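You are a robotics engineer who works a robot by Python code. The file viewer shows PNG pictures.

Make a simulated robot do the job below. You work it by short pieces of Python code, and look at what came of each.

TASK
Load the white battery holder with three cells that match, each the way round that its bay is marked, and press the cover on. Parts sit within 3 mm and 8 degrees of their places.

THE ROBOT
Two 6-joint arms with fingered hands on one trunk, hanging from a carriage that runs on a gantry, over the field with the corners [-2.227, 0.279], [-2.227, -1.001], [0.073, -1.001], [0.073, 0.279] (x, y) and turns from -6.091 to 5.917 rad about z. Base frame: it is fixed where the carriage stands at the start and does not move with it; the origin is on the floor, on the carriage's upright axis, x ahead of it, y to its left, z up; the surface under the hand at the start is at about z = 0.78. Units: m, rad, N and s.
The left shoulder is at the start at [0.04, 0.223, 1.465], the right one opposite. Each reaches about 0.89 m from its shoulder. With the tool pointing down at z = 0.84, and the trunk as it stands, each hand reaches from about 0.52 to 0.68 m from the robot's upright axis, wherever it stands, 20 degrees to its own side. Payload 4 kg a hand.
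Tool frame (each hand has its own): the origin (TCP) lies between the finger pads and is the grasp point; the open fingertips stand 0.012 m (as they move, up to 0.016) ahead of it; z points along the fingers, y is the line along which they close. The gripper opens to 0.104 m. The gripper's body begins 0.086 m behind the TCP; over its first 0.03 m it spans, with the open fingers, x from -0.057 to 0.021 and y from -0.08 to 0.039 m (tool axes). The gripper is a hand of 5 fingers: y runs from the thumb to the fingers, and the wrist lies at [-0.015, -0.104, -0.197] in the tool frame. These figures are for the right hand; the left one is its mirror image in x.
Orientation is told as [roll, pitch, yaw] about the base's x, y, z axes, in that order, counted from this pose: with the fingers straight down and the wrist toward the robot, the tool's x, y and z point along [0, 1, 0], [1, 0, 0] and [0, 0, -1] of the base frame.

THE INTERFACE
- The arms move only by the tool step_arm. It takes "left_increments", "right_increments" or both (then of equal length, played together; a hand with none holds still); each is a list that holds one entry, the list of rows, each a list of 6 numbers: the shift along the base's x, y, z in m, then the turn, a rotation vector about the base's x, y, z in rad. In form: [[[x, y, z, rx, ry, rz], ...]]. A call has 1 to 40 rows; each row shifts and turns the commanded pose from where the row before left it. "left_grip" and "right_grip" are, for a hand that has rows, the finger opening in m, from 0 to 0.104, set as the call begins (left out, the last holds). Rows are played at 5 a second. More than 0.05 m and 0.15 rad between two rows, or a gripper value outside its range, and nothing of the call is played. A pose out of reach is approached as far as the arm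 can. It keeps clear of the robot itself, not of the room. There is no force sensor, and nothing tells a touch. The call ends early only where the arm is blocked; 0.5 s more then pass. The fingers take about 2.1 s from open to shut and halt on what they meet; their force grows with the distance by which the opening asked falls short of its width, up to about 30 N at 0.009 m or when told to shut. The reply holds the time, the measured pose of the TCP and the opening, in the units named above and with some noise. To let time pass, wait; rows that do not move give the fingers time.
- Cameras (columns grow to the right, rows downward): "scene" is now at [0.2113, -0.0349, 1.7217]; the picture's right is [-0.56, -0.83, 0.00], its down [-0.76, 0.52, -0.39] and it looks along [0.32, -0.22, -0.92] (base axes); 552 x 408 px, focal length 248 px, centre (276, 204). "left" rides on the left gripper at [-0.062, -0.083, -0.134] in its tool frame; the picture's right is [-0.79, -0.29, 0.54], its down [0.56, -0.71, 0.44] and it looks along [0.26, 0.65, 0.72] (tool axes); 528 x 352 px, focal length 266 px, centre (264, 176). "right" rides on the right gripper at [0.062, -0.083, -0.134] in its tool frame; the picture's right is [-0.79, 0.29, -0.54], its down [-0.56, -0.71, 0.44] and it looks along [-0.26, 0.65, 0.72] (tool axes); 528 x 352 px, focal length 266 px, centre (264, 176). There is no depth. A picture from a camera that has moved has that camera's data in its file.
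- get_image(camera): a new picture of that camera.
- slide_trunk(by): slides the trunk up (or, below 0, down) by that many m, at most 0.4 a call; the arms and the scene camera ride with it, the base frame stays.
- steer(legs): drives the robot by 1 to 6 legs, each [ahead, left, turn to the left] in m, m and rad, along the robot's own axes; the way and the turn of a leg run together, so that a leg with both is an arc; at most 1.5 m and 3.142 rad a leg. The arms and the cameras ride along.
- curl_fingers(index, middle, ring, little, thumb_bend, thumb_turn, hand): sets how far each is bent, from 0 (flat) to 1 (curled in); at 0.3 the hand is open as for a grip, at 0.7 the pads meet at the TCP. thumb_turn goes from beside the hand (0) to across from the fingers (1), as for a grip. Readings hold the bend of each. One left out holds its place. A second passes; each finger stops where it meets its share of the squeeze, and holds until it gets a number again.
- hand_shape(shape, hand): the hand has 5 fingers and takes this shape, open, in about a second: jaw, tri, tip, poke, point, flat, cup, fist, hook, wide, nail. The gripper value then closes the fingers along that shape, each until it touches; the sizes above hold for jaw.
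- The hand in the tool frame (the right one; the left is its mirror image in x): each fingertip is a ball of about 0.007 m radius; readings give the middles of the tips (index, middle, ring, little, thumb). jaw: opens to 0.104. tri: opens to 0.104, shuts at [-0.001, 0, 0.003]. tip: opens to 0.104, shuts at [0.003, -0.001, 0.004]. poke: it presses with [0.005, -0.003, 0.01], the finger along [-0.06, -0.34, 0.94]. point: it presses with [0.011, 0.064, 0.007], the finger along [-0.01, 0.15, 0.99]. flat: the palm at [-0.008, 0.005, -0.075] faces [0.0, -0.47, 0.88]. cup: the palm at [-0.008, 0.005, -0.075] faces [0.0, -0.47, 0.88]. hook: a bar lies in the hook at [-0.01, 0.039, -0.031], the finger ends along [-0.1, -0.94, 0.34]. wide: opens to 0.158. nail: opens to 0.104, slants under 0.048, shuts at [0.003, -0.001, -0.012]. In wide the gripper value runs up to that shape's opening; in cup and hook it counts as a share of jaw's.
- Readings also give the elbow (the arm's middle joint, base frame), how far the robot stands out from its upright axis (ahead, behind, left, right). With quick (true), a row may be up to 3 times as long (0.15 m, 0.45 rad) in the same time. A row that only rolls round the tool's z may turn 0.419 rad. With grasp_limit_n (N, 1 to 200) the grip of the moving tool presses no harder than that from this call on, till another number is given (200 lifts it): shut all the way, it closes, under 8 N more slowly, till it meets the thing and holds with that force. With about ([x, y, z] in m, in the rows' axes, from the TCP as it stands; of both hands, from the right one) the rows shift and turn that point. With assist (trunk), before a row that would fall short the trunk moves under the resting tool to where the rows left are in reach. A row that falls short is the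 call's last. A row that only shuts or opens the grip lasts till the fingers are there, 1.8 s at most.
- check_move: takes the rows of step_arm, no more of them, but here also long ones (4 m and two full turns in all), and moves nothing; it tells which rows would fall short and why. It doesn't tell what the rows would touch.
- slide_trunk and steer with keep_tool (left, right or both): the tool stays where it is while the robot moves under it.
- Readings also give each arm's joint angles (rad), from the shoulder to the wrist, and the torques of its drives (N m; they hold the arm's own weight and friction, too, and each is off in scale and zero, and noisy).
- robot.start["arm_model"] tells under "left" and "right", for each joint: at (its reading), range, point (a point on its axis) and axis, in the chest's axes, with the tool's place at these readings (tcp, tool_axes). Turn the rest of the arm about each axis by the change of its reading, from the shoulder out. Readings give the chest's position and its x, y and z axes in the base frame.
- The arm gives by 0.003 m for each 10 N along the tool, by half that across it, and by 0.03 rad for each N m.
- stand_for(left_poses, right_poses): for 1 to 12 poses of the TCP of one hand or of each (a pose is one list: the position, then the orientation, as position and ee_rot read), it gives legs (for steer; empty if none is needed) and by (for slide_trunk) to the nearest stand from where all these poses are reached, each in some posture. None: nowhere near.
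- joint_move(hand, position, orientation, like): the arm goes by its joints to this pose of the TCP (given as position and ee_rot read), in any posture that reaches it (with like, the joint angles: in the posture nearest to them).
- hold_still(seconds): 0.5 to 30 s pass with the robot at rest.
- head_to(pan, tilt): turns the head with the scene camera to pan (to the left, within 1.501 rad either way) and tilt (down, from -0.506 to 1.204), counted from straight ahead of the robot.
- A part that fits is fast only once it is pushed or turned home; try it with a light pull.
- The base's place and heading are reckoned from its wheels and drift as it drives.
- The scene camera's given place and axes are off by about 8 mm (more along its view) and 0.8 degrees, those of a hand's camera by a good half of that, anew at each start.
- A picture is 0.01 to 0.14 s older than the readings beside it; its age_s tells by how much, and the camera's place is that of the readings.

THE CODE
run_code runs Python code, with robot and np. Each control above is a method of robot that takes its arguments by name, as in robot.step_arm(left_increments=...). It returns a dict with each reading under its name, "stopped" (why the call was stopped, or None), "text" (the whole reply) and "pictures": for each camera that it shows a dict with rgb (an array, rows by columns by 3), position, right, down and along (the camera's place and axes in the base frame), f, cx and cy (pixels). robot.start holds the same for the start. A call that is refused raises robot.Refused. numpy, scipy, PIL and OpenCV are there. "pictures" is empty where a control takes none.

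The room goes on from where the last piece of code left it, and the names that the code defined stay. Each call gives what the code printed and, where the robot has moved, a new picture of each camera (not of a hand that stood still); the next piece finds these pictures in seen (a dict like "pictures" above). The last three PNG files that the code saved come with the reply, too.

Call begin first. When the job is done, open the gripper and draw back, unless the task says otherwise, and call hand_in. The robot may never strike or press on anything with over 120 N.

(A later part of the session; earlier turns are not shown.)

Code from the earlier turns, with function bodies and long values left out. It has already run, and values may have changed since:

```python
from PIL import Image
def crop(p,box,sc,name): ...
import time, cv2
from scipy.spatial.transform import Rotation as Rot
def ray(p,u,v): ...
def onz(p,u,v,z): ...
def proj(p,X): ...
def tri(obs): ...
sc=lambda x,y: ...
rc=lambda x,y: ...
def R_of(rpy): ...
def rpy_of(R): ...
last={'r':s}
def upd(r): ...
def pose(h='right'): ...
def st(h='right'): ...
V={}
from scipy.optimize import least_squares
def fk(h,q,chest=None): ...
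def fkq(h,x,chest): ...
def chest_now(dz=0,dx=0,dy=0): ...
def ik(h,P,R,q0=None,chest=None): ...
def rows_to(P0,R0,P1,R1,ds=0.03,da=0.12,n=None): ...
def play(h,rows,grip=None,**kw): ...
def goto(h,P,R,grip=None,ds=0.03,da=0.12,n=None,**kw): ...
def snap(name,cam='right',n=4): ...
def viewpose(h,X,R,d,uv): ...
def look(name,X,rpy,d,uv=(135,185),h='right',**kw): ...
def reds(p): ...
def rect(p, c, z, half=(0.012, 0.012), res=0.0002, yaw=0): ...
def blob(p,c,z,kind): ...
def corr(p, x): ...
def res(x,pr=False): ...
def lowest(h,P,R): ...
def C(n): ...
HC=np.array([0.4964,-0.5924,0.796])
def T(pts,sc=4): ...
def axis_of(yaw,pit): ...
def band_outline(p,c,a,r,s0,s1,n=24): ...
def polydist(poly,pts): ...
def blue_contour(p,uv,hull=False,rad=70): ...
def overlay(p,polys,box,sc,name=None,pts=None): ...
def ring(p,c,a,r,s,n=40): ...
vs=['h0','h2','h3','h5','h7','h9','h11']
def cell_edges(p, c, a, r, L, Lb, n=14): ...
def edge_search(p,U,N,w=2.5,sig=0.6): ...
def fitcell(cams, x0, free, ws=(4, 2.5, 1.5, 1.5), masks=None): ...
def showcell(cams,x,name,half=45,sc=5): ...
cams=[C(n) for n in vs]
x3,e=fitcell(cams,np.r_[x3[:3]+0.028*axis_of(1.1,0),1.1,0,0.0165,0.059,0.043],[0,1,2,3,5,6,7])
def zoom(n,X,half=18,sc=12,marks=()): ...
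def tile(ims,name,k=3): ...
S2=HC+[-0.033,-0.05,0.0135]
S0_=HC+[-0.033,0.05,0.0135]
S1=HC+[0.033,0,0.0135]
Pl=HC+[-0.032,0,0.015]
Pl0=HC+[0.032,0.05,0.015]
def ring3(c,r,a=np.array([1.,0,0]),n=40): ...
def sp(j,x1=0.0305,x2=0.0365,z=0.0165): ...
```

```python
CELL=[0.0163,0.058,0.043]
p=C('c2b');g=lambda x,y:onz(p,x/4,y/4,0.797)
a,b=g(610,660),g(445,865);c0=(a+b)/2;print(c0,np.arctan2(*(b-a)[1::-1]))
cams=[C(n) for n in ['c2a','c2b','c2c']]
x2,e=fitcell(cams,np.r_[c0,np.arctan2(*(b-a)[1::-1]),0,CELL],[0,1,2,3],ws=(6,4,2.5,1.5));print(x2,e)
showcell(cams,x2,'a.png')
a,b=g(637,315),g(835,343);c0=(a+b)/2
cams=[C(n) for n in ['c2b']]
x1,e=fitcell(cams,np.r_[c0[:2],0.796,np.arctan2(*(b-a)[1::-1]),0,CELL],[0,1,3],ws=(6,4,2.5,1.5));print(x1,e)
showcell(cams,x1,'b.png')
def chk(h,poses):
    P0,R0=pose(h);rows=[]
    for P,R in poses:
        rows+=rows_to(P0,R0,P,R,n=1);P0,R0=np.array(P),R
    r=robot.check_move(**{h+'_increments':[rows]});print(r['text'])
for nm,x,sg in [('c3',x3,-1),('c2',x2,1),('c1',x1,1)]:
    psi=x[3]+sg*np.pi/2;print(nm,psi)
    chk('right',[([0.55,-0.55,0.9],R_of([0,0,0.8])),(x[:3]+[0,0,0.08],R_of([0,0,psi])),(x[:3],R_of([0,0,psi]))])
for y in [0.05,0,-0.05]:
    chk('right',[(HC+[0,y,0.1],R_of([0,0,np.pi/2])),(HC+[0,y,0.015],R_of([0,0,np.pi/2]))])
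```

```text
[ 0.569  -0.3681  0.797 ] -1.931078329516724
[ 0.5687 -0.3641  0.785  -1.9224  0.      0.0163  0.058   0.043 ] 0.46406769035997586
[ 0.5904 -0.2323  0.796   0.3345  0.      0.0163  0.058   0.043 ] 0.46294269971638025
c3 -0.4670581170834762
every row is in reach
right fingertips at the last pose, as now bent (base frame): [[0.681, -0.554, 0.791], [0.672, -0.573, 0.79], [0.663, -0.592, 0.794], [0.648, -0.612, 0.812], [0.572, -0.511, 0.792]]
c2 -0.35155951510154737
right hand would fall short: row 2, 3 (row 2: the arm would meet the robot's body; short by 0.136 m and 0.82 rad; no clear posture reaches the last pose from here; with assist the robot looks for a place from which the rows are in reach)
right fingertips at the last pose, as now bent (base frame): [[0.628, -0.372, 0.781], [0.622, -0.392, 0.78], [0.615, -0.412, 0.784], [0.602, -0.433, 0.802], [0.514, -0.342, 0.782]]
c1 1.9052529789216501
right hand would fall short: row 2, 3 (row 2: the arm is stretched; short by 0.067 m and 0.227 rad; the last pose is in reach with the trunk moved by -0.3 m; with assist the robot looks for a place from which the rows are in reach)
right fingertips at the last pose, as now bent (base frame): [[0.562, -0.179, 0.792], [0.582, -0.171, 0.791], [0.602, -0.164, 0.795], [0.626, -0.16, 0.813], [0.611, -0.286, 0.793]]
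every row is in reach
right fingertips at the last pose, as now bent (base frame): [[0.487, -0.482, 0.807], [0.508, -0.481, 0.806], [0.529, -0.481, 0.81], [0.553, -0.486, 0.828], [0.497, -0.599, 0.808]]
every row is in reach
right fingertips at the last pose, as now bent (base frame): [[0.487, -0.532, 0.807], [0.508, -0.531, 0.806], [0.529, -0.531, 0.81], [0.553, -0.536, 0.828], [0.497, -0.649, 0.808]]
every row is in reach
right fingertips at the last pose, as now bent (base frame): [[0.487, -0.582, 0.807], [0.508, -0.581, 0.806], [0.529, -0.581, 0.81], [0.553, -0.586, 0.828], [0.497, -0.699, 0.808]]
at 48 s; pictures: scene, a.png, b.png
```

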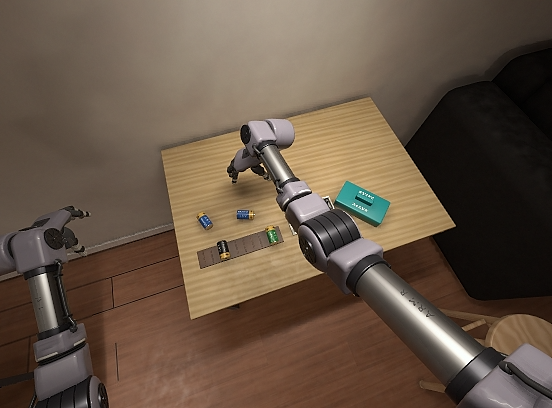

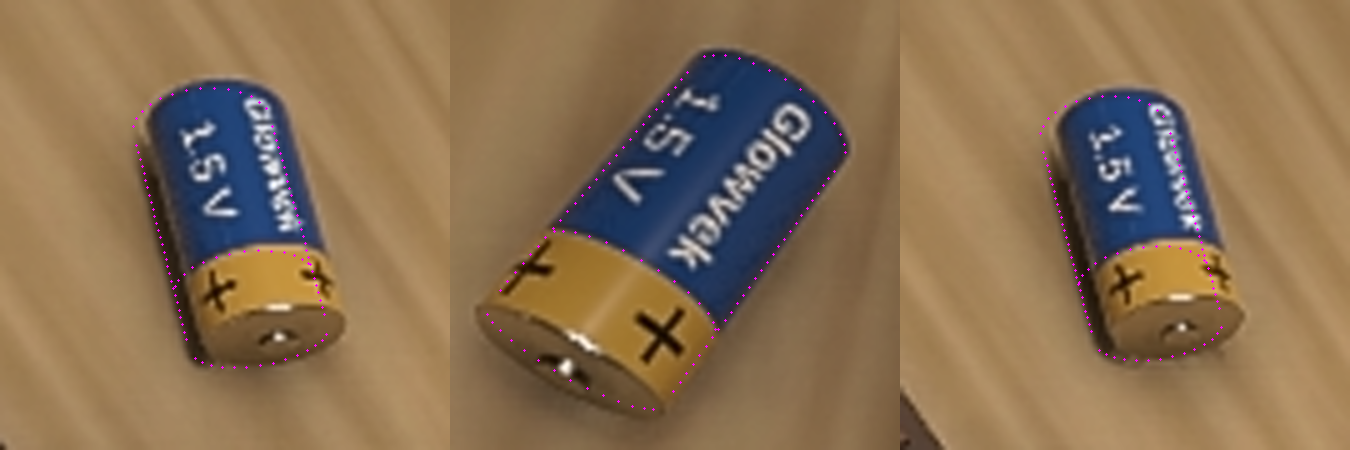

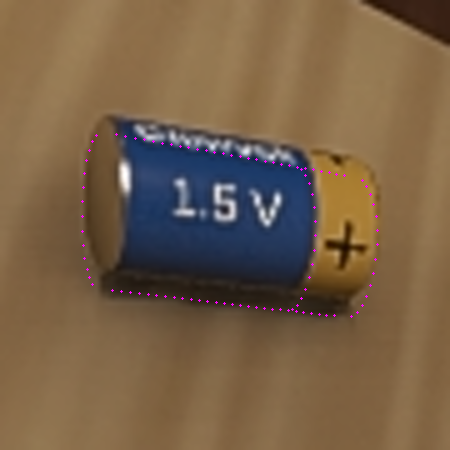

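```python
goto('right',[0.58,-0.56,0.92],R_of([0,0,0.6]))
r=upd(robot.hand_shape(shape='tri',hand='right'))
Z=[[0.]*6]
for g_ in [0.06,0.045,0.033]:
    r=play('right',Z,grip=g_);print(g_,r['right_finger_gap'],r['right_bend']);print(np.array(r['right_fingertips'])*1000)
snap('tri33')
crop(V['tri33'],(130,70,450,352),4,'a.png')
crop(snap('sx','scene'),(250,110,400,230),8,'b.png')
```

```text
goto err mm [-0.4 -2.8  1.7] mrad [1. 2. 0.]
0.06 0.0599 [0.46, 0.48, 0.95, 0.96, 0.47, 0.99]
[[  9.3  38.2   4.2]
 [ -9.8  36.3   4.3]
 [-25.3  -7.  -55.4]
 [-41.5 -10.  -62.4]
 [  0.3 -36.3   3.2]]
0.045 0.0432 [0.53, 0.53, 0.95, 0.96, 0.54, 1.0]
[[  7.9  29.    3.7]
 [-10.3  28.7   4.6]
 [-25.3  -7.  -55.4]
 [-41.5 -10.  -62.4]
 [ -0.6 -28.4   3.4]]
0.033 0.0319 [0.58, 0.57, 0.95, 0.96, 0.58, 1.0]
[[  8.1  23.2   3.7]
 [-10.6  24.1   3.9]
 [-25.3  -7.  -55.4]
 [-41.5 -10.  -62.4]
 [  0.7 -24.3   2.8]]
at 54 s; pictures: scene, right, a.png, b.png
```

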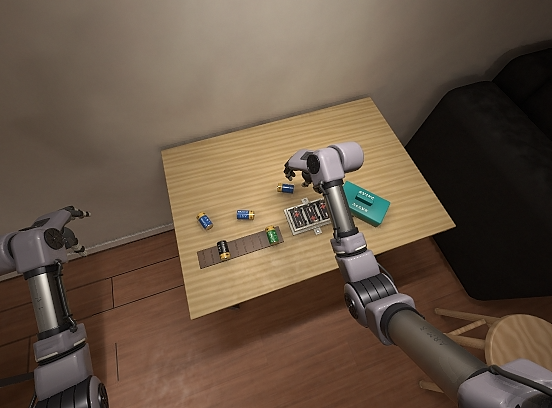

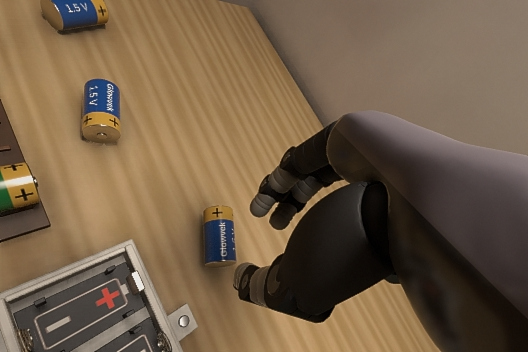

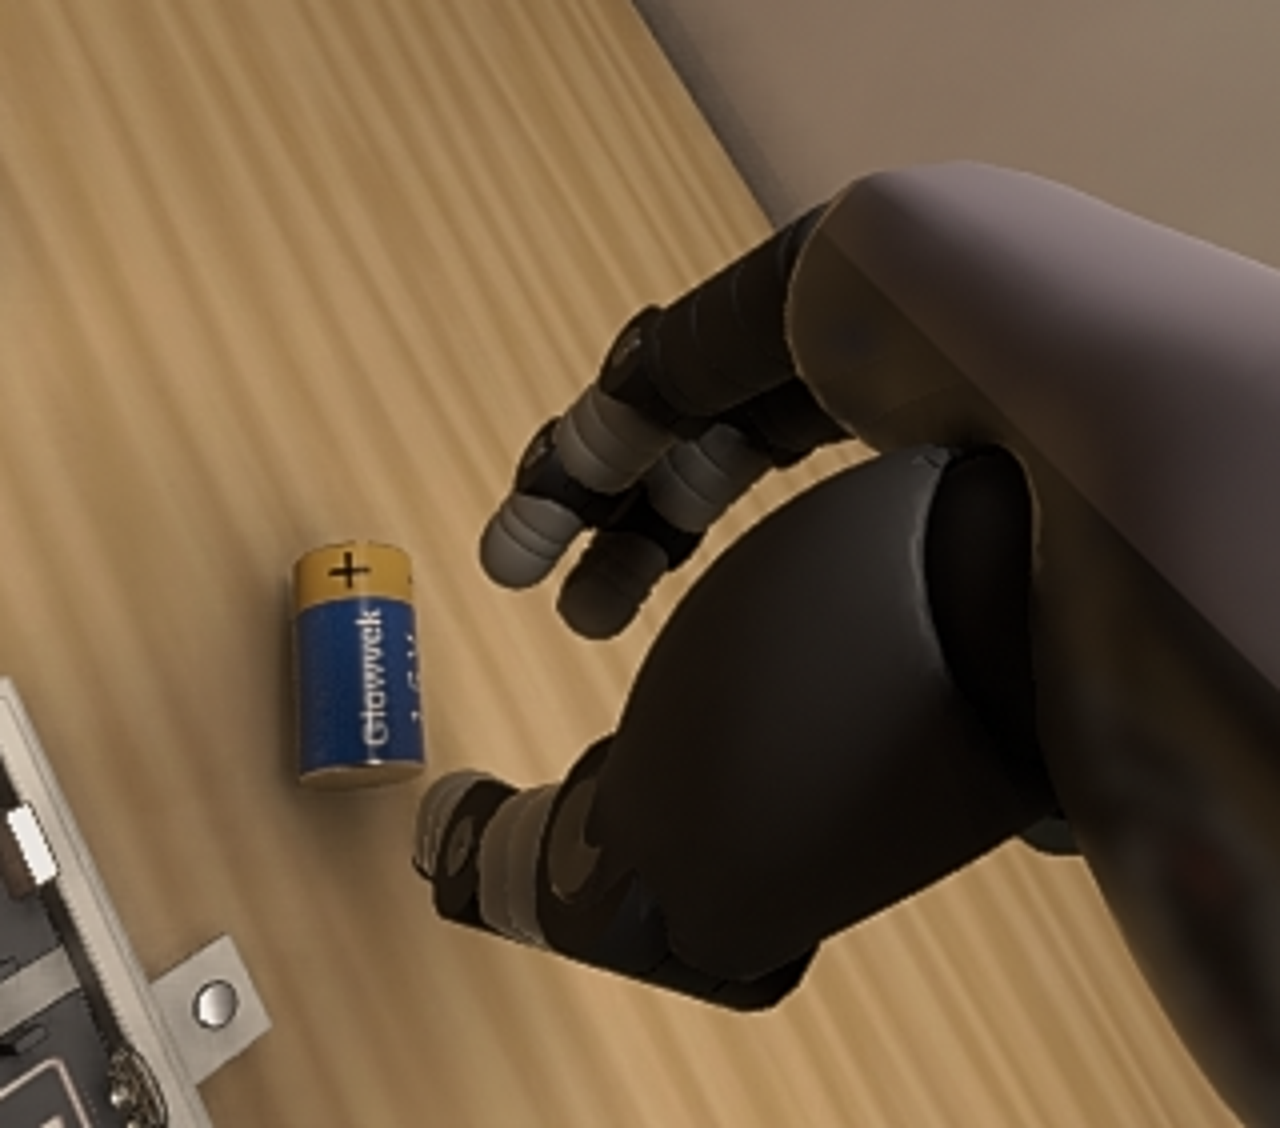

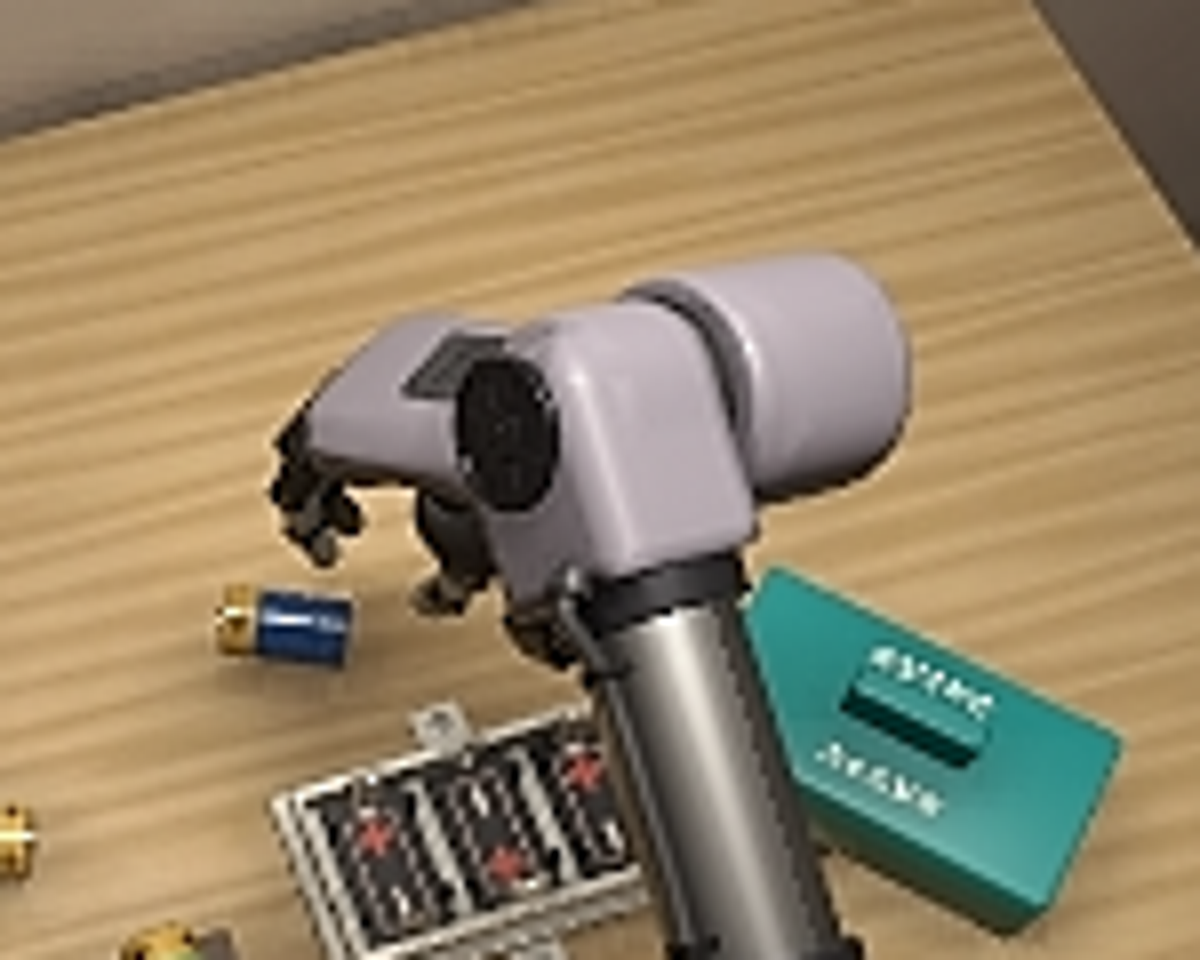

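```python
def locate(cams,x0,z=None):
    # blue mask first, then narrow edge search
    x0=np.array(x0,float);a=axis_of(x0[3],0)
    cont=[blue_contour(p,proj(p,x0[:3]-0.007*a)) for p in cams]
    zz=x0[2] if z is None else z
    def f(y):
        a=axis_of(y[2],0);c=np.array([y[0],y[1],zz+0.002])
        return np.concatenate([polydist(band_outline(p,c,a,0.0146,-0.0277,0.0133),ct) for p,ct in zip(cams,cont)])
    o=least_squares(f,x0[[0,1,3]],x_scale=[.001,.001,.03],loss='cauchy',f_scale=1.)
    x=np.r_[o.x[:2],zz,o.x[2],0,CELL]
    return fitcell(cams,x,[0,1,3],ws=(2,1.5,1.2))
def settle(h,P,R,tol=0.0004,it=3,**kw):
    for i in range(it):
        P1,R1=pose(h);e=np.array(P)-P1;ea=Rot.from_matrix(R@R1.T).as_rotvec()
        if np.linalg.norm(e)<tol and np.linalg.norm(ea)<0.004: break
        play(h,[list(map(float,np.r_[e,ea]))],**kw)
    P1,R1=pose(h);print('settled err mm',((np.array(P)-P1)*1000).round(1),'mrad',(Rot.from_matrix(R@R1.T).as_rotvec()*1000).round(0))
psi=x3[3]-np.pi/2;Rg=R_of([0,0,psi])
goto('right',x3[:3]+[0,0,0.05],Rg,grip=0.055)
settle('right',x3[:3]+[0,0,0.05],Rg)
snap('g3');p=C('g3')
x,e=locate([p],x3,z=0.7958);print(x,e,x3)
P,R=pose();tips=P+np.array(last['r']['right_fingertips'])@R.T
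def ball(p,c,r=0.0075):
    d=c-p['position'];d/=np.linalg.norm(d);return proj(p,ring3(c,r,d))
U,_=cell_edges(p,x[:3],axis_of(x[3],0),*CELL)
overlay(p,[ball(p,t) for t in tips[[0,1,4]]],np.array([150,130,370,340]),5,'a.png',pts=np.vstack(U));
```

```text
goto err mm [-2.1  1.2  1. ] mrad [-3. -1.  2.]
settled err mm [-0.3 -0.2 -0.7] mrad [-3. -1. -0.]
[ 0.6213 -0.5386  0.7958  1.0972  0.      0.0163  0.058   0.043 ] 0.23732587728549173 [ 0.623  -0.5396  0.7956  1.1037  0.      0.0162  0.0578  0.0429]
at 58 s; pictures: scene, right, a.png
```

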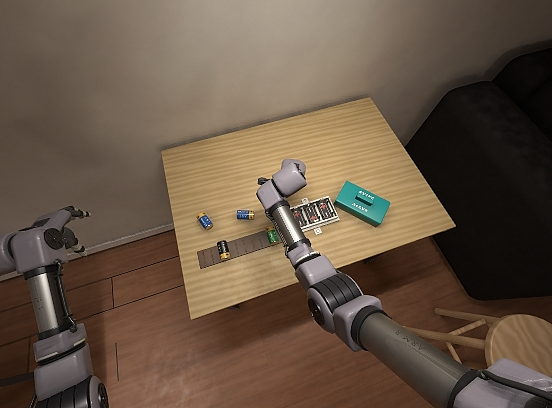

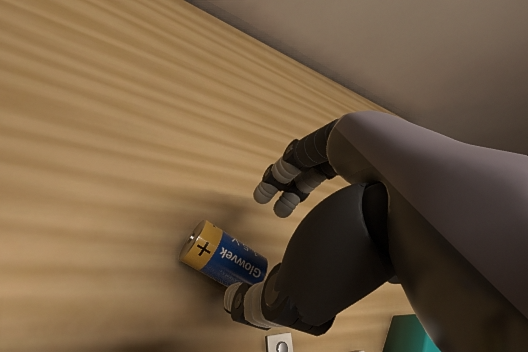

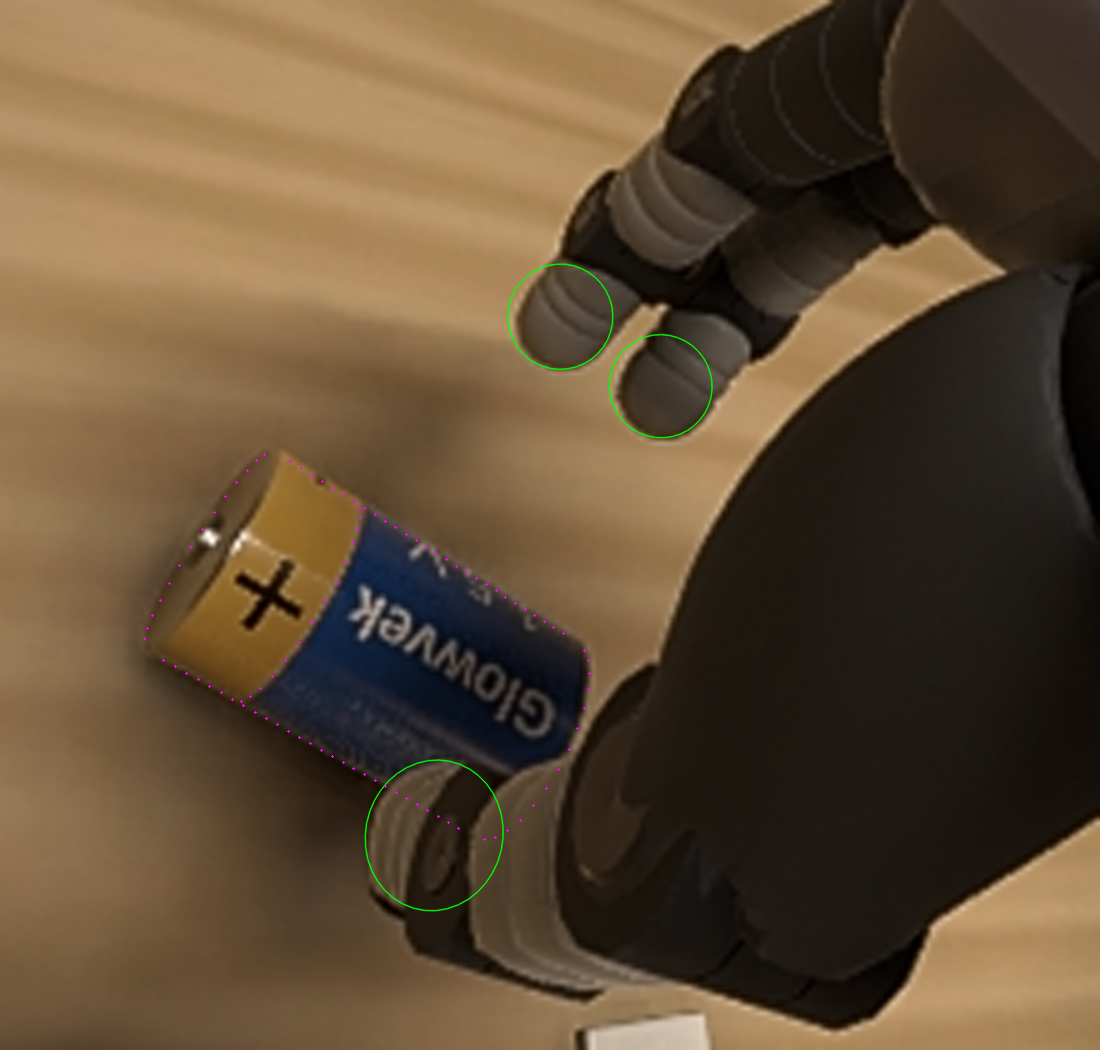

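```python
cg=np.array([0.6222,-0.5391,0.7955]);Rg=R_of([0,0,1.10-np.pi/2])
Pg=cg+[0,0,0.008]+Rg@[0.0005,0,0]
goto('right',Pg,Rg,ds=0.01);settle('right',Pg,Rg)
snap('g3b');p=C('g3b')
x,e=locate([p],x3,z=0.7955);print(x,e)
xx,e=fitcell([p,C('g3')],x,[0,1,2,3],ws=(2,1.5));print(xx,e)
P,R=pose();tips=P+np.array(last['r']['right_fingertips'])@R.T
U,_=cell_edges(p,x[:3],axis_of(x[3],0),*CELL)
overlay(p,[ball(p,t) for t in tips[[0,1,4]]],np.array([150,130,370,340]),5,'a.png',pts=np.vstack(U));
print(R.T@(x[:3]-P))
```

```text
goto err mm [1.4 0.4 0.5] mrad [1. 4. 4.]
settled err mm [-1.  -0.4 -0.2] mrad [2. 7. 3.]
[ 0.6218 -0.541   0.7955  1.0884  0.      0.0163  0.058   0.043 ] 0.25211062450252375
[ 0.6202 -0.538   0.8     1.0784  0.      0.0163  0.058   0.043 ] 0.49140736708827737
[-0.0031 -0.0003  0.0082]
at 61 s; pictures: scene, right, a.png
```

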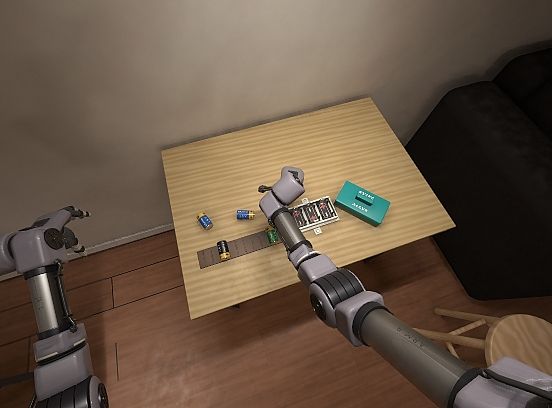

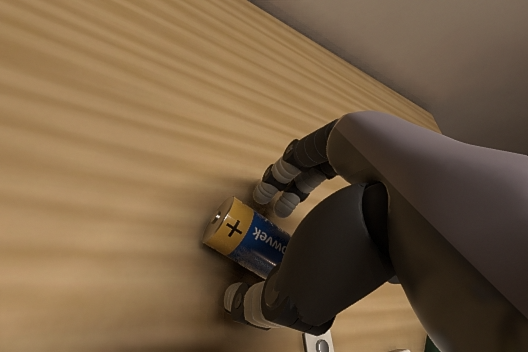

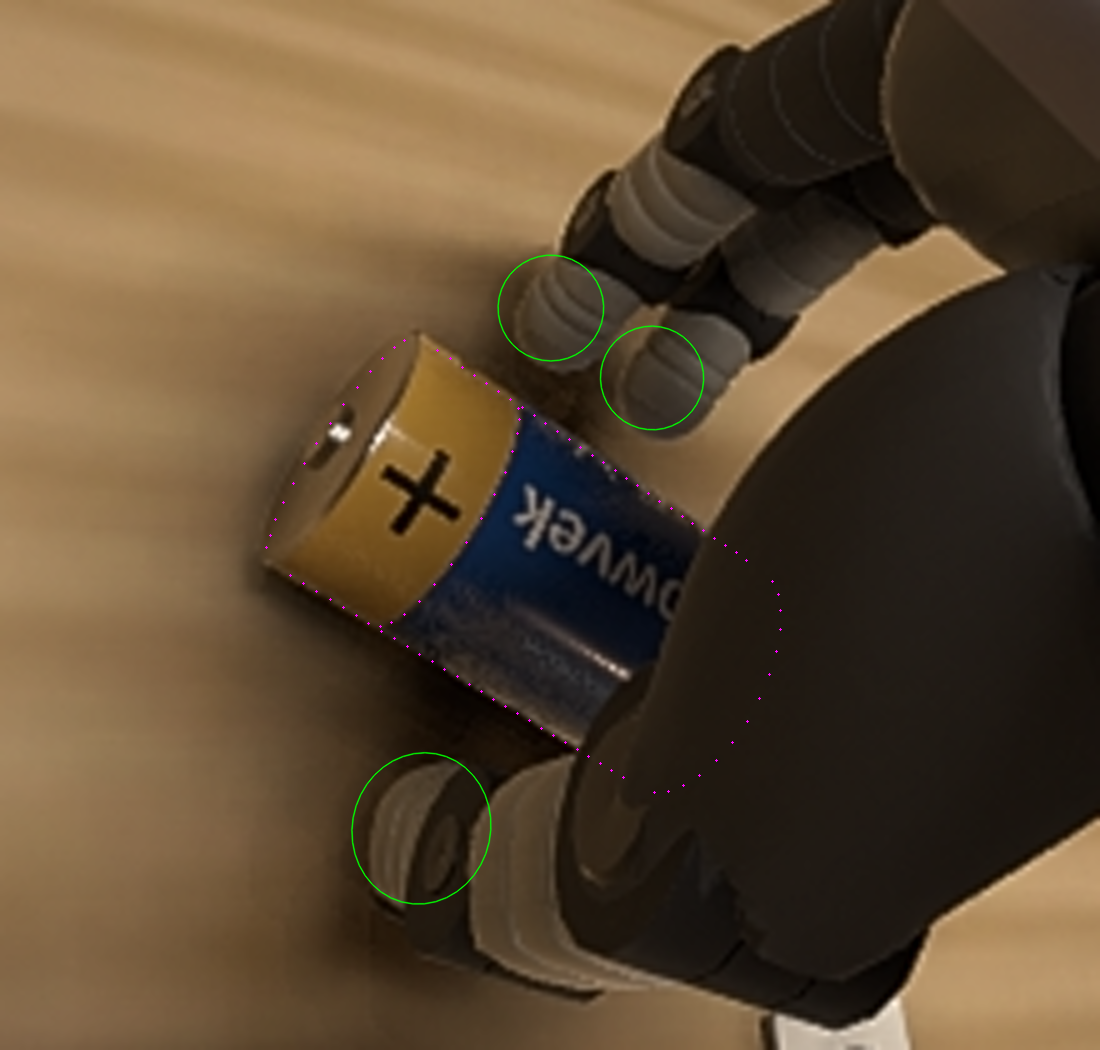

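```python
for i in range(6):
    r=upd(robot.hold_still(seconds=0.5));p=robot.get_image(camera='right')['pictures']['right']
    P,R=pose();Pk,Rk,_=fk('right',r['right_joint angles'])
    print(r['right_position'],r['right_ee_rot'],R.T@(p['position']-P),p['position'],p['along'],Pk,p['age_s'])
print(Pg,rpy_of(Rg))
```

```text
[0.6233, -0.5383, 0.8035] [0.001, -0.007, -0.474] [ 0.0599 -0.0847 -0.1344] [ 0.5744 -0.446   0.9374] [ 0.4613 -0.5262 -0.7144] [ 0.6223 -0.5376  0.8032] 0.026
[0.6233, -0.5382, 0.8035] [0.002, -0.004, -0.474] [ 0.0601 -0.0851 -0.1342] [ 0.5744 -0.4459  0.9375] [ 0.4612 -0.5261 -0.7145] [ 0.6223 -0.5376  0.8032] 0.034
[0.6233, -0.5382, 0.8035] [0.002, -0.004, -0.474] [ 0.0601 -0.085  -0.1342] [ 0.5745 -0.4459  0.9375] [ 0.4612 -0.5261 -0.7145] [ 0.6223 -0.5376  0.8032] 0.043
[0.6233, -0.5382, 0.8035] [0.0, -0.008, -0.473] [ 0.0599 -0.0845 -0.1347] [ 0.5744 -0.4459  0.9375] [ 0.4612 -0.5261 -0.7145] [ 0.6223 -0.5376  0.8032] 0.052
[0.6233, -0.5382, 0.8035] [0.0, -0.008, -0.473] [ 0.0598 -0.0844 -0.1347] [ 0.5745 -0.446   0.9375] [ 0.4612 -0.5261 -0.7145] [ 0.6223 -0.5376  0.8032] 0.027
[0.6233, -0.5382, 0.8035] [0.0, -0.008, -0.473] [ 0.0599 -0.0844 -0.1347] [ 0.5745 -0.4459  0.9375] [ 0.4612 -0.5261 -0.7145] [ 0.6223 -0.5376  0.8032] 0.036
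[ 0.6224 -0.5387  0.8035] [ 0.      0.     -0.4708]
at 64 s; pictures: scene
```

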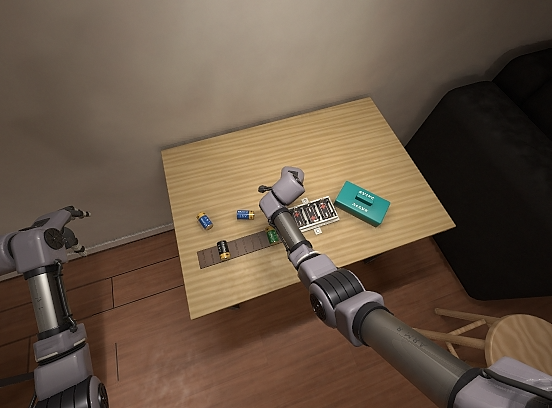

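```python
def camM(p):
    M=np.array([p['right'],p['down'],p['along']]).T;U,_,Wt=np.linalg.svd(M);return U@Wt
ts=[];Ms=[]
for n,p in V.items():
    if p.get('cam')=='right' and 'P' in p:
        ts.append(p['R'].T@(p['position']-p['P']));Ms.append(p['R'].T@camM(p))
Mm=Rot.from_matrix(np.array(Ms)).mean().as_matrix();tm=np.mean(ts,0)
for t,M in zip(ts,Ms): print((t*1000).round(1),(Rot.from_matrix(M@Mm.T).as_rotvec()*1000).round(1))
print(tm,Mm.T)
```

```text
[  61.1  -84.9 -133.8] [-0.2 -1.  -0.1]
[  60.8  -84.8 -133.6] [-1.  -0.8 -2. ]
[  61.9  -85.1 -134.1] [ 0.7 -2.9 -2.2]
[  61.4  -85.2 -134.9] [-3.3  1.1  1.3]
[  60.9  -83.4 -134.8] [0.4 1.4 0.9]
[  60.8  -81.5 -134.8] [ 1.5  0.9 -1.5]
[  61.6  -83.  -136.7] [ 1.5 -0.8 -0.8]
[  60.5  -83.5 -133.7] [-0.  -0.3  1.3]
[  57.8  -83.6 -132.9] [-1.   3.5  2.1]
[  61.1  -83.4 -133.6] [-0.9 -1.3  1.2]
[  61.9  -84.2 -135. ] [0.8 1.3 0.6]
[  61.3  -84.8 -132.8] [-0.5 -0.3  0.7]
[  61.7  -83.3 -133.6] [-0.4 -0.9 -1.6]
[  60.5  -83.  -134.4] [ 1.8  0.2 -1.3]
[  58.4  -83.9 -134.9] [-1.4 -0.5 -0.2]
[  59.9  -85.1 -135.8] [ 0.2 -0.8  0.4]
[  60.5  -82.9 -136.8] [ 0.1  1.5 -0.3]
[  62.4  -83.4 -134.8] [ 0.6 -1.5  0.4]
[  61.1  -83.4 -135.1] [1.  0.9 1.8]
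[  61.5  -85.2 -134.8] [-0.9  0.7 -1.6]
[  59.8  -84.7 -134.4] [ 1.3 -0.4  0.6]
[ 0.0608 -0.0839 -0.1345] [[-0.7884  0.2889 -0.5431]
 [-0.5587 -0.7057  0.4357]
 [-0.2574  0.6469  0.7178]]
at 64 s; pictures: none, as the robot has not moved
```

```python
MNT={'right':(np.array([0.0612,-0.0837,-0.1344]),Mm)}
def tool_from_cam(p,h='right'):
    t,M=MNT[h];R=camM(p)@M.T;return np.array(p['position'])-R@t,R
def pose(h='right'):
    if h in MNT:
        return tool_from_cam(robot.get_image(camera=h)['pictures'][h],h)
    r=last['r']; return np.array(r[h+'_position']),R_of(r[h+'_ee_rot'])
def snap(name,cam='right',n=3,wait=0.5):
    if wait: upd(robot.hold_still(seconds=wait))
    ps=[robot.get_image(camera=cam)['pictures'][cam] for i in range(n)]
    p=dict(ps[0])
    p['rgb']=np.mean([q['rgb'].astype(float) for q in ps],0).round().astype(np.uint8)
    for k in ['position','right','down','along']: p[k]=np.mean([q[k] for q in ps],0)
    p['sd']=np.std([q['position'] for q in ps],0);p['cam']=cam;p['r']={k:v for k,v in last['r'].items() if k!='pictures'}
    if cam in MNT: p['P'],p['R']=tool_from_cam(p,cam)
    elif cam!='scene': p['P'],p['R']=pose(cam)
    V[name]=p
    return p
print(pose()[0],rpy_of(pose()[1]))
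cg=np.array([0.6220,-0.5398,0.7955]);Rg=R_of([0,0,1.097-np.pi/2]);Pg=cg+[0,0,0.008]+Rg@[0.0005,0,0]
settle('right',Pg,Rg)
r=play('right',Z,grip=0.040)
r=play('right',Z,grip=0.0,grasp_limit_n=10)
r=upd(robot.hold_still(seconds=1.0))
print(r['right_finger_gap'],r['right_bend']);print(np.array(r['right_fingertips'])*1000)
def inhand(name,x0t=None,free=(0,1,3,4),show=None,sg=1):
    # fit the held cell in the tool frame; x = centre(3), yaw, pitch about tool axes
    p=C(name);P,R=p['P'],p['R'];q=dict(p)
    q['position']=R.T@(p['position']-P)
    for k in['right','down','along']: q[k]=R.T@p[k]
    if x0t is None: x0t=np.r_[-0.0005,0,0.008,0 if sg>0 else np.pi,0,CELL]
    lum=cv2.erode(cv2.GaussianBlur(p['rgb'],(0,0),1).max(-1),np.ones((1,1)))
    def mask(U): return ~(cv2.pointPolygonTest is None)&np.array([cv2.pointPolygonTest(THUMB,(float(u),float(v)),True)<-2 for u,v in U])
    x,e=fitcell([q],x0t,list(free),ws=(4,2.5,1.5,1.2),masks=[mask])
    if show:
        U,_=cell_edges(q,x[:3],axis_of(x[3],x[4]),*x[5:])
        tips=np.array(p['r']['right_fingertips'])[[0,1,4]]
        overlay(q,[ball(q,t) for t in tips]+[(THUMB[:,0],(255,255,0))],np.array([170,150,350,330]),6,show,pts=np.vstack(U))
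    return x,e
THUMB=np.array([[232,290],[235,268],[247,262],[268,264],[273,255],[285,250],[291,227],[310,203],[340,187],[400,180],[400,350],[250,350]],np.float32)[:,None,:]
snap('i3a');print(inhand('i3a',show='a.png'))
```

```text
[ 0.6216 -0.5389  0.8035] [ 0.0006 -0.0053 -0.4751]
settled err mm [-0.7  2.8  0.7] mrad [ 1.  7. -0.]
0.0279 [0.6, 0.6, 1.0, 1.0, 0.58, 1.0]
[[  7.1  20.    3.6]
 [ -9.8  19.8   4.3]
 [-27.7  -5.7 -65.1]
 [-41.5  -8.8 -68.4]
 [  0.2 -23.    2.9]]
Traceback (most recent call last):
  File "code31", line 42, in <module>
    snap('i3a');print(inhand('i3a',show='a.png'))
                      ~~~~~~^^^^^^^^^^^^^^^^^^^^
  File "code31", line 35, in inhand
    x,e=fitcell([q],x0t,list(free),ws=(4,2.5,1.5,1.2),masks=[mask])
        ~~~~~~~^^^^^^^^^^^^^^^^^^^^^^^^^^^^^^^^^^^^^^^^^^^^^^^^^^^^
  File "code22", line 37, in fitcell
    if masks and masks[k] is not None: ok&=masks[k](U)
                                       ^^^^^^^^^^^^^^^
numpy._core._exceptions._UFuncOutputCastingError: Cannot cast ufunc 'bitwise_and' output from dtype('int64') to dtype('bool') with casting rule 'same_kind'
at 69 s; pictures: scene, right
```

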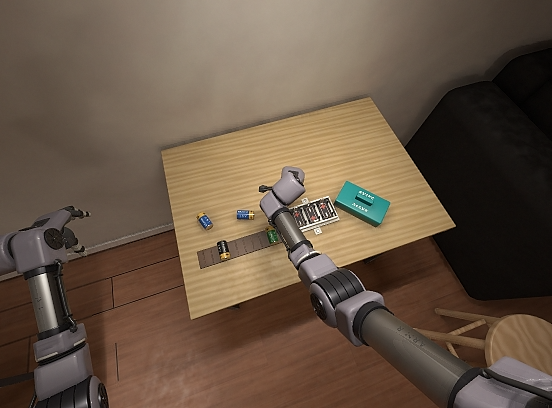

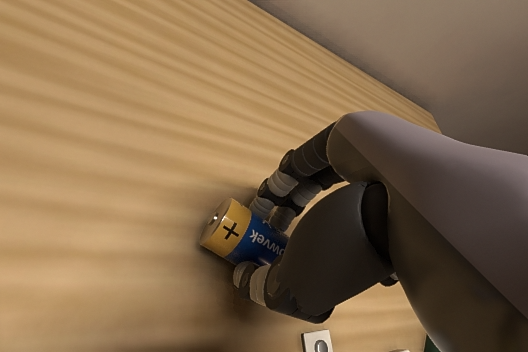

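```python
def inhand(name,x0t=None,free=(0,1,3,4),show=None,sg=1):
    p=C(name);P,R=p['P'],p['R'];q=dict(p)
    q['position']=R.T@(p['position']-P)
    for k in['right','down','along']: q[k]=R.T@p[k]
    if x0t is None: x0t=np.r_[-0.0005,-0.001,0.008,0 if sg>0 else np.pi,0,CELL]
    def mask(U): return np.array([cv2.pointPolygonTest(THUMB,(float(u),float(v)),True)<-2 for u,v in U])
    x,e=fitcell([q],x0t,list(free),ws=(4,2.5,1.5,1.2),masks=[mask])
    if show:
        U,_=cell_edges(q,x[:3],axis_of(x[3],x[4]),*x[5:])
        tips=np.array(p['r']['right_fingertips'])[[0,1,4]]
        overlay(q,[ball(q,t) for t in tips]+[(THUMB[:,0],(255,255,0))],np.array([180,170,330,320]),6,show,pts=np.vstack(U))
    return x,e
xa,e=inhand('i3a',show='a.png');print(xa,e);p=V['i3a'];print(p['P'],last['r']['right_position'],fk('right',last['r']['right_joint angles'])[0])
r=play('right',[[0,0,0.005,0,0,0]]*4)
print(r['right_finger_gap'],r['right_bend']);print(np.array(r['right_fingertips'])*1000)
snap('i3b');xb,e=inhand('i3b',xa,show='b.png');print(xb,e);p=V['i3b'];print(p['P'],last['r']['right_position'],fk('right',last['r']['right_joint angles'])[0])
```

```text
[ 0.0004 -0.001   0.008  -0.0182 -0.0397  0.0163  0.058   0.043 ] 0.20653003425429983
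[ 0.6227 -0.5423  0.8027] [0.6232, -0.5403, 0.8031] [ 0.6233 -0.5404  0.804 ]
0.0276 [0.6, 0.6, 1.0, 1.0, 0.58, 1.0]
[[  7.1  20.    3.6]
 [ -9.8  19.8   4.3]
 [-26.9  -4.3 -66.1]
 [-42.6  -6.8 -69.8]
 [  0.2 -23.    2.9]]
[ 0.0003 -0.0007  0.008  -0.0366 -0.0341  0.0163  0.058   0.043 ] 0.1921648624531124
[ 0.6221 -0.5412  0.8228] [0.6228, -0.5402, 0.8241] [ 0.6224 -0.5398  0.8226]
at 71 s; pictures: scene, right, a.png, b.png
```

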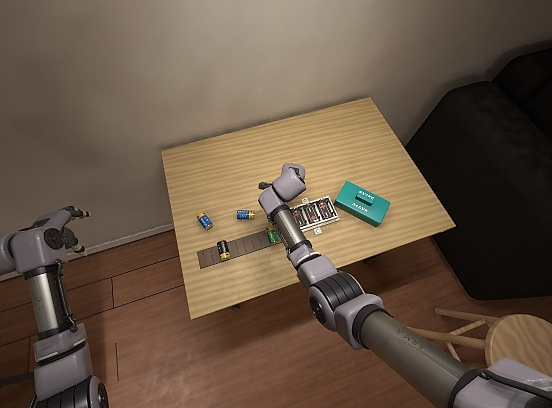

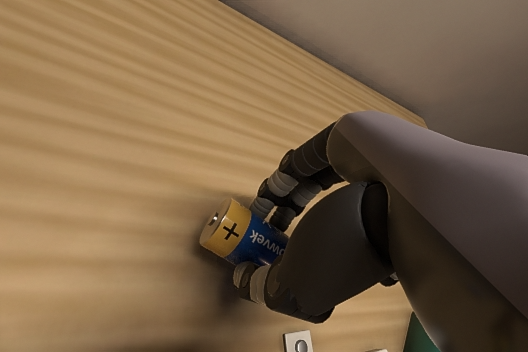

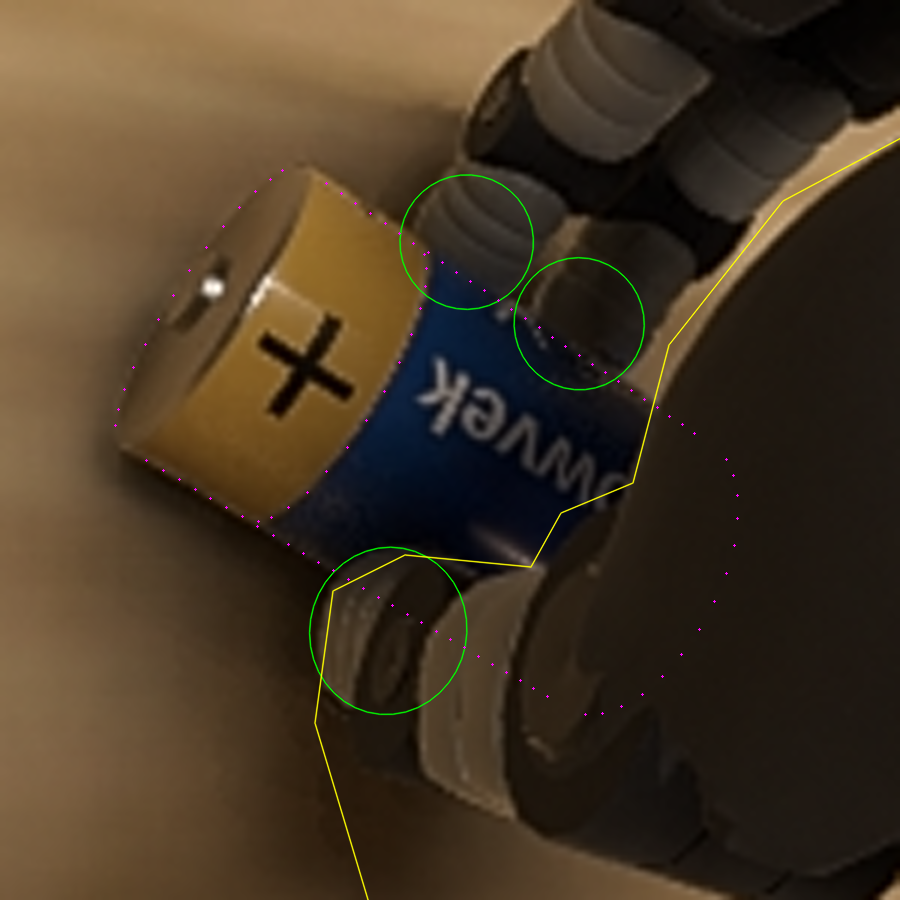

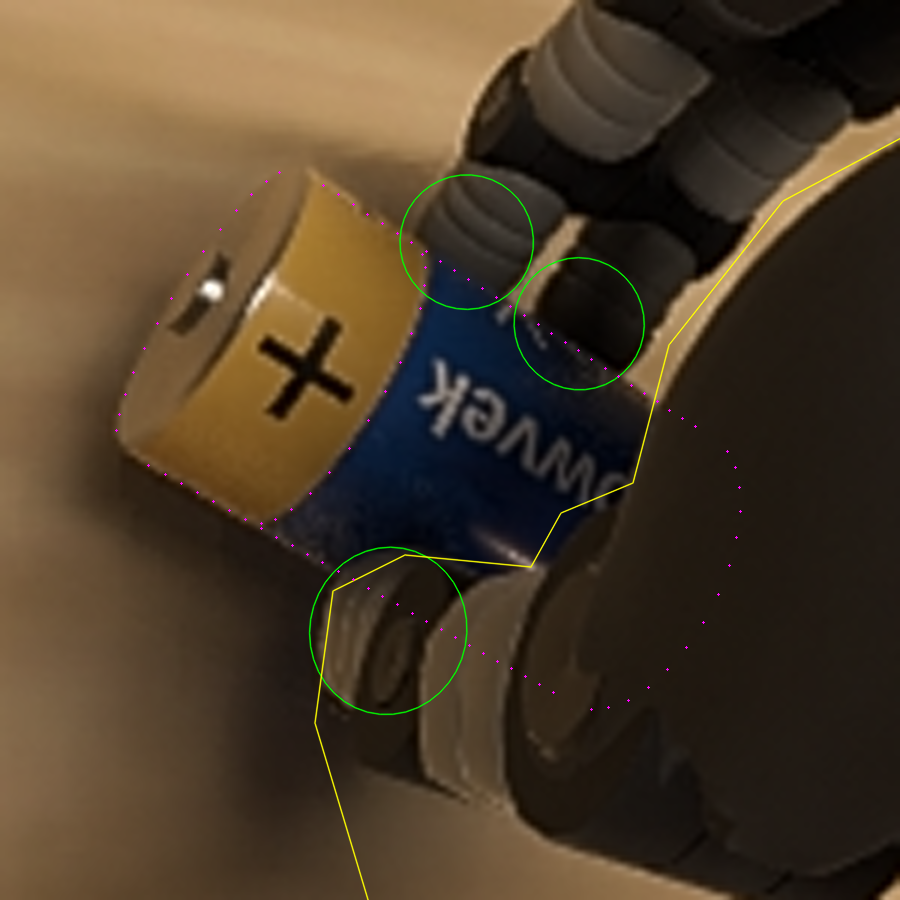

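```python
def hand_for(cell_c,heading,xt,tilt=0.,roll=0.):
    # tool pose so that the held cell (xt in the tool frame) has centre cell_c, its plus end along heading, plus end raised by tilt
    at=axis_of(xt[3],xt[4]);zt=np.array([0,0,1.])-at[2]*at;zt/=np.linalg.norm(zt)
    ab=axis_of(heading,tilt);zb=np.array([0,0,-1.])+ab[2]*ab;zb/=np.linalg.norm(zb)
    zb=Rot.from_rotvec(np.array([1.,0,0])*roll).apply(zb) if roll else zb
    zb-= (zb@ab)*ab;zb/=np.linalg.norm(zb)
    R=np.array([ab,np.cross(zb,ab),zb]).T@np.array([at,np.cross(zt,at),zt])
    return np.array(cell_c)-R@xt[:3],R
xt=np.r_[0.0003,-0.001,0.008,-0.015,-0.005,CELL]
seat1=HC+[0.0007,0,0.0165]
play('right',[[0,0,0.02,0,0,0]]*3)
P,R=hand_for(seat1+[0,0,0.075],np.pi,xt);print(P,rpy_of(R))
goto('right',P,R,da=0.1)
P,R=hand_for(seat1+[0,0,0.04],np.pi,xt)
goto('right',P,R,ds=0.01)
snap('p1');x,e=inhand('p1',xt,show='a.png');print(x,e)
p=V['p1'];print(P,p['P'],last['r']['right_position'],fk('right',last['r']['right_joint angles'])[0])
crop(p,(80,120,380,352),4,'b.png')
```

```text
[ 0.4974 -0.5914  0.8955] [-0.005  -0.0001  1.5558]
goto err mm [ 0.6 -2.4 -1.7] mrad [-3.  6. -5.]
goto err mm [ 1.1 -0.9 -0.5] mrad [3. 1. 3.]
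[ 0.0006 -0.0011  0.008  -0.0105 -0.0397  0.0163  0.058   0.043 ] 0.1732832514142163
[ 0.4974 -0.5914  0.8605] [ 0.4962 -0.5905  0.8606] [0.4968, -0.59, 0.8614] [ 0.4965 -0.5886  0.8609]
at 78 s; pictures: scene, right, a.png, b.png
```

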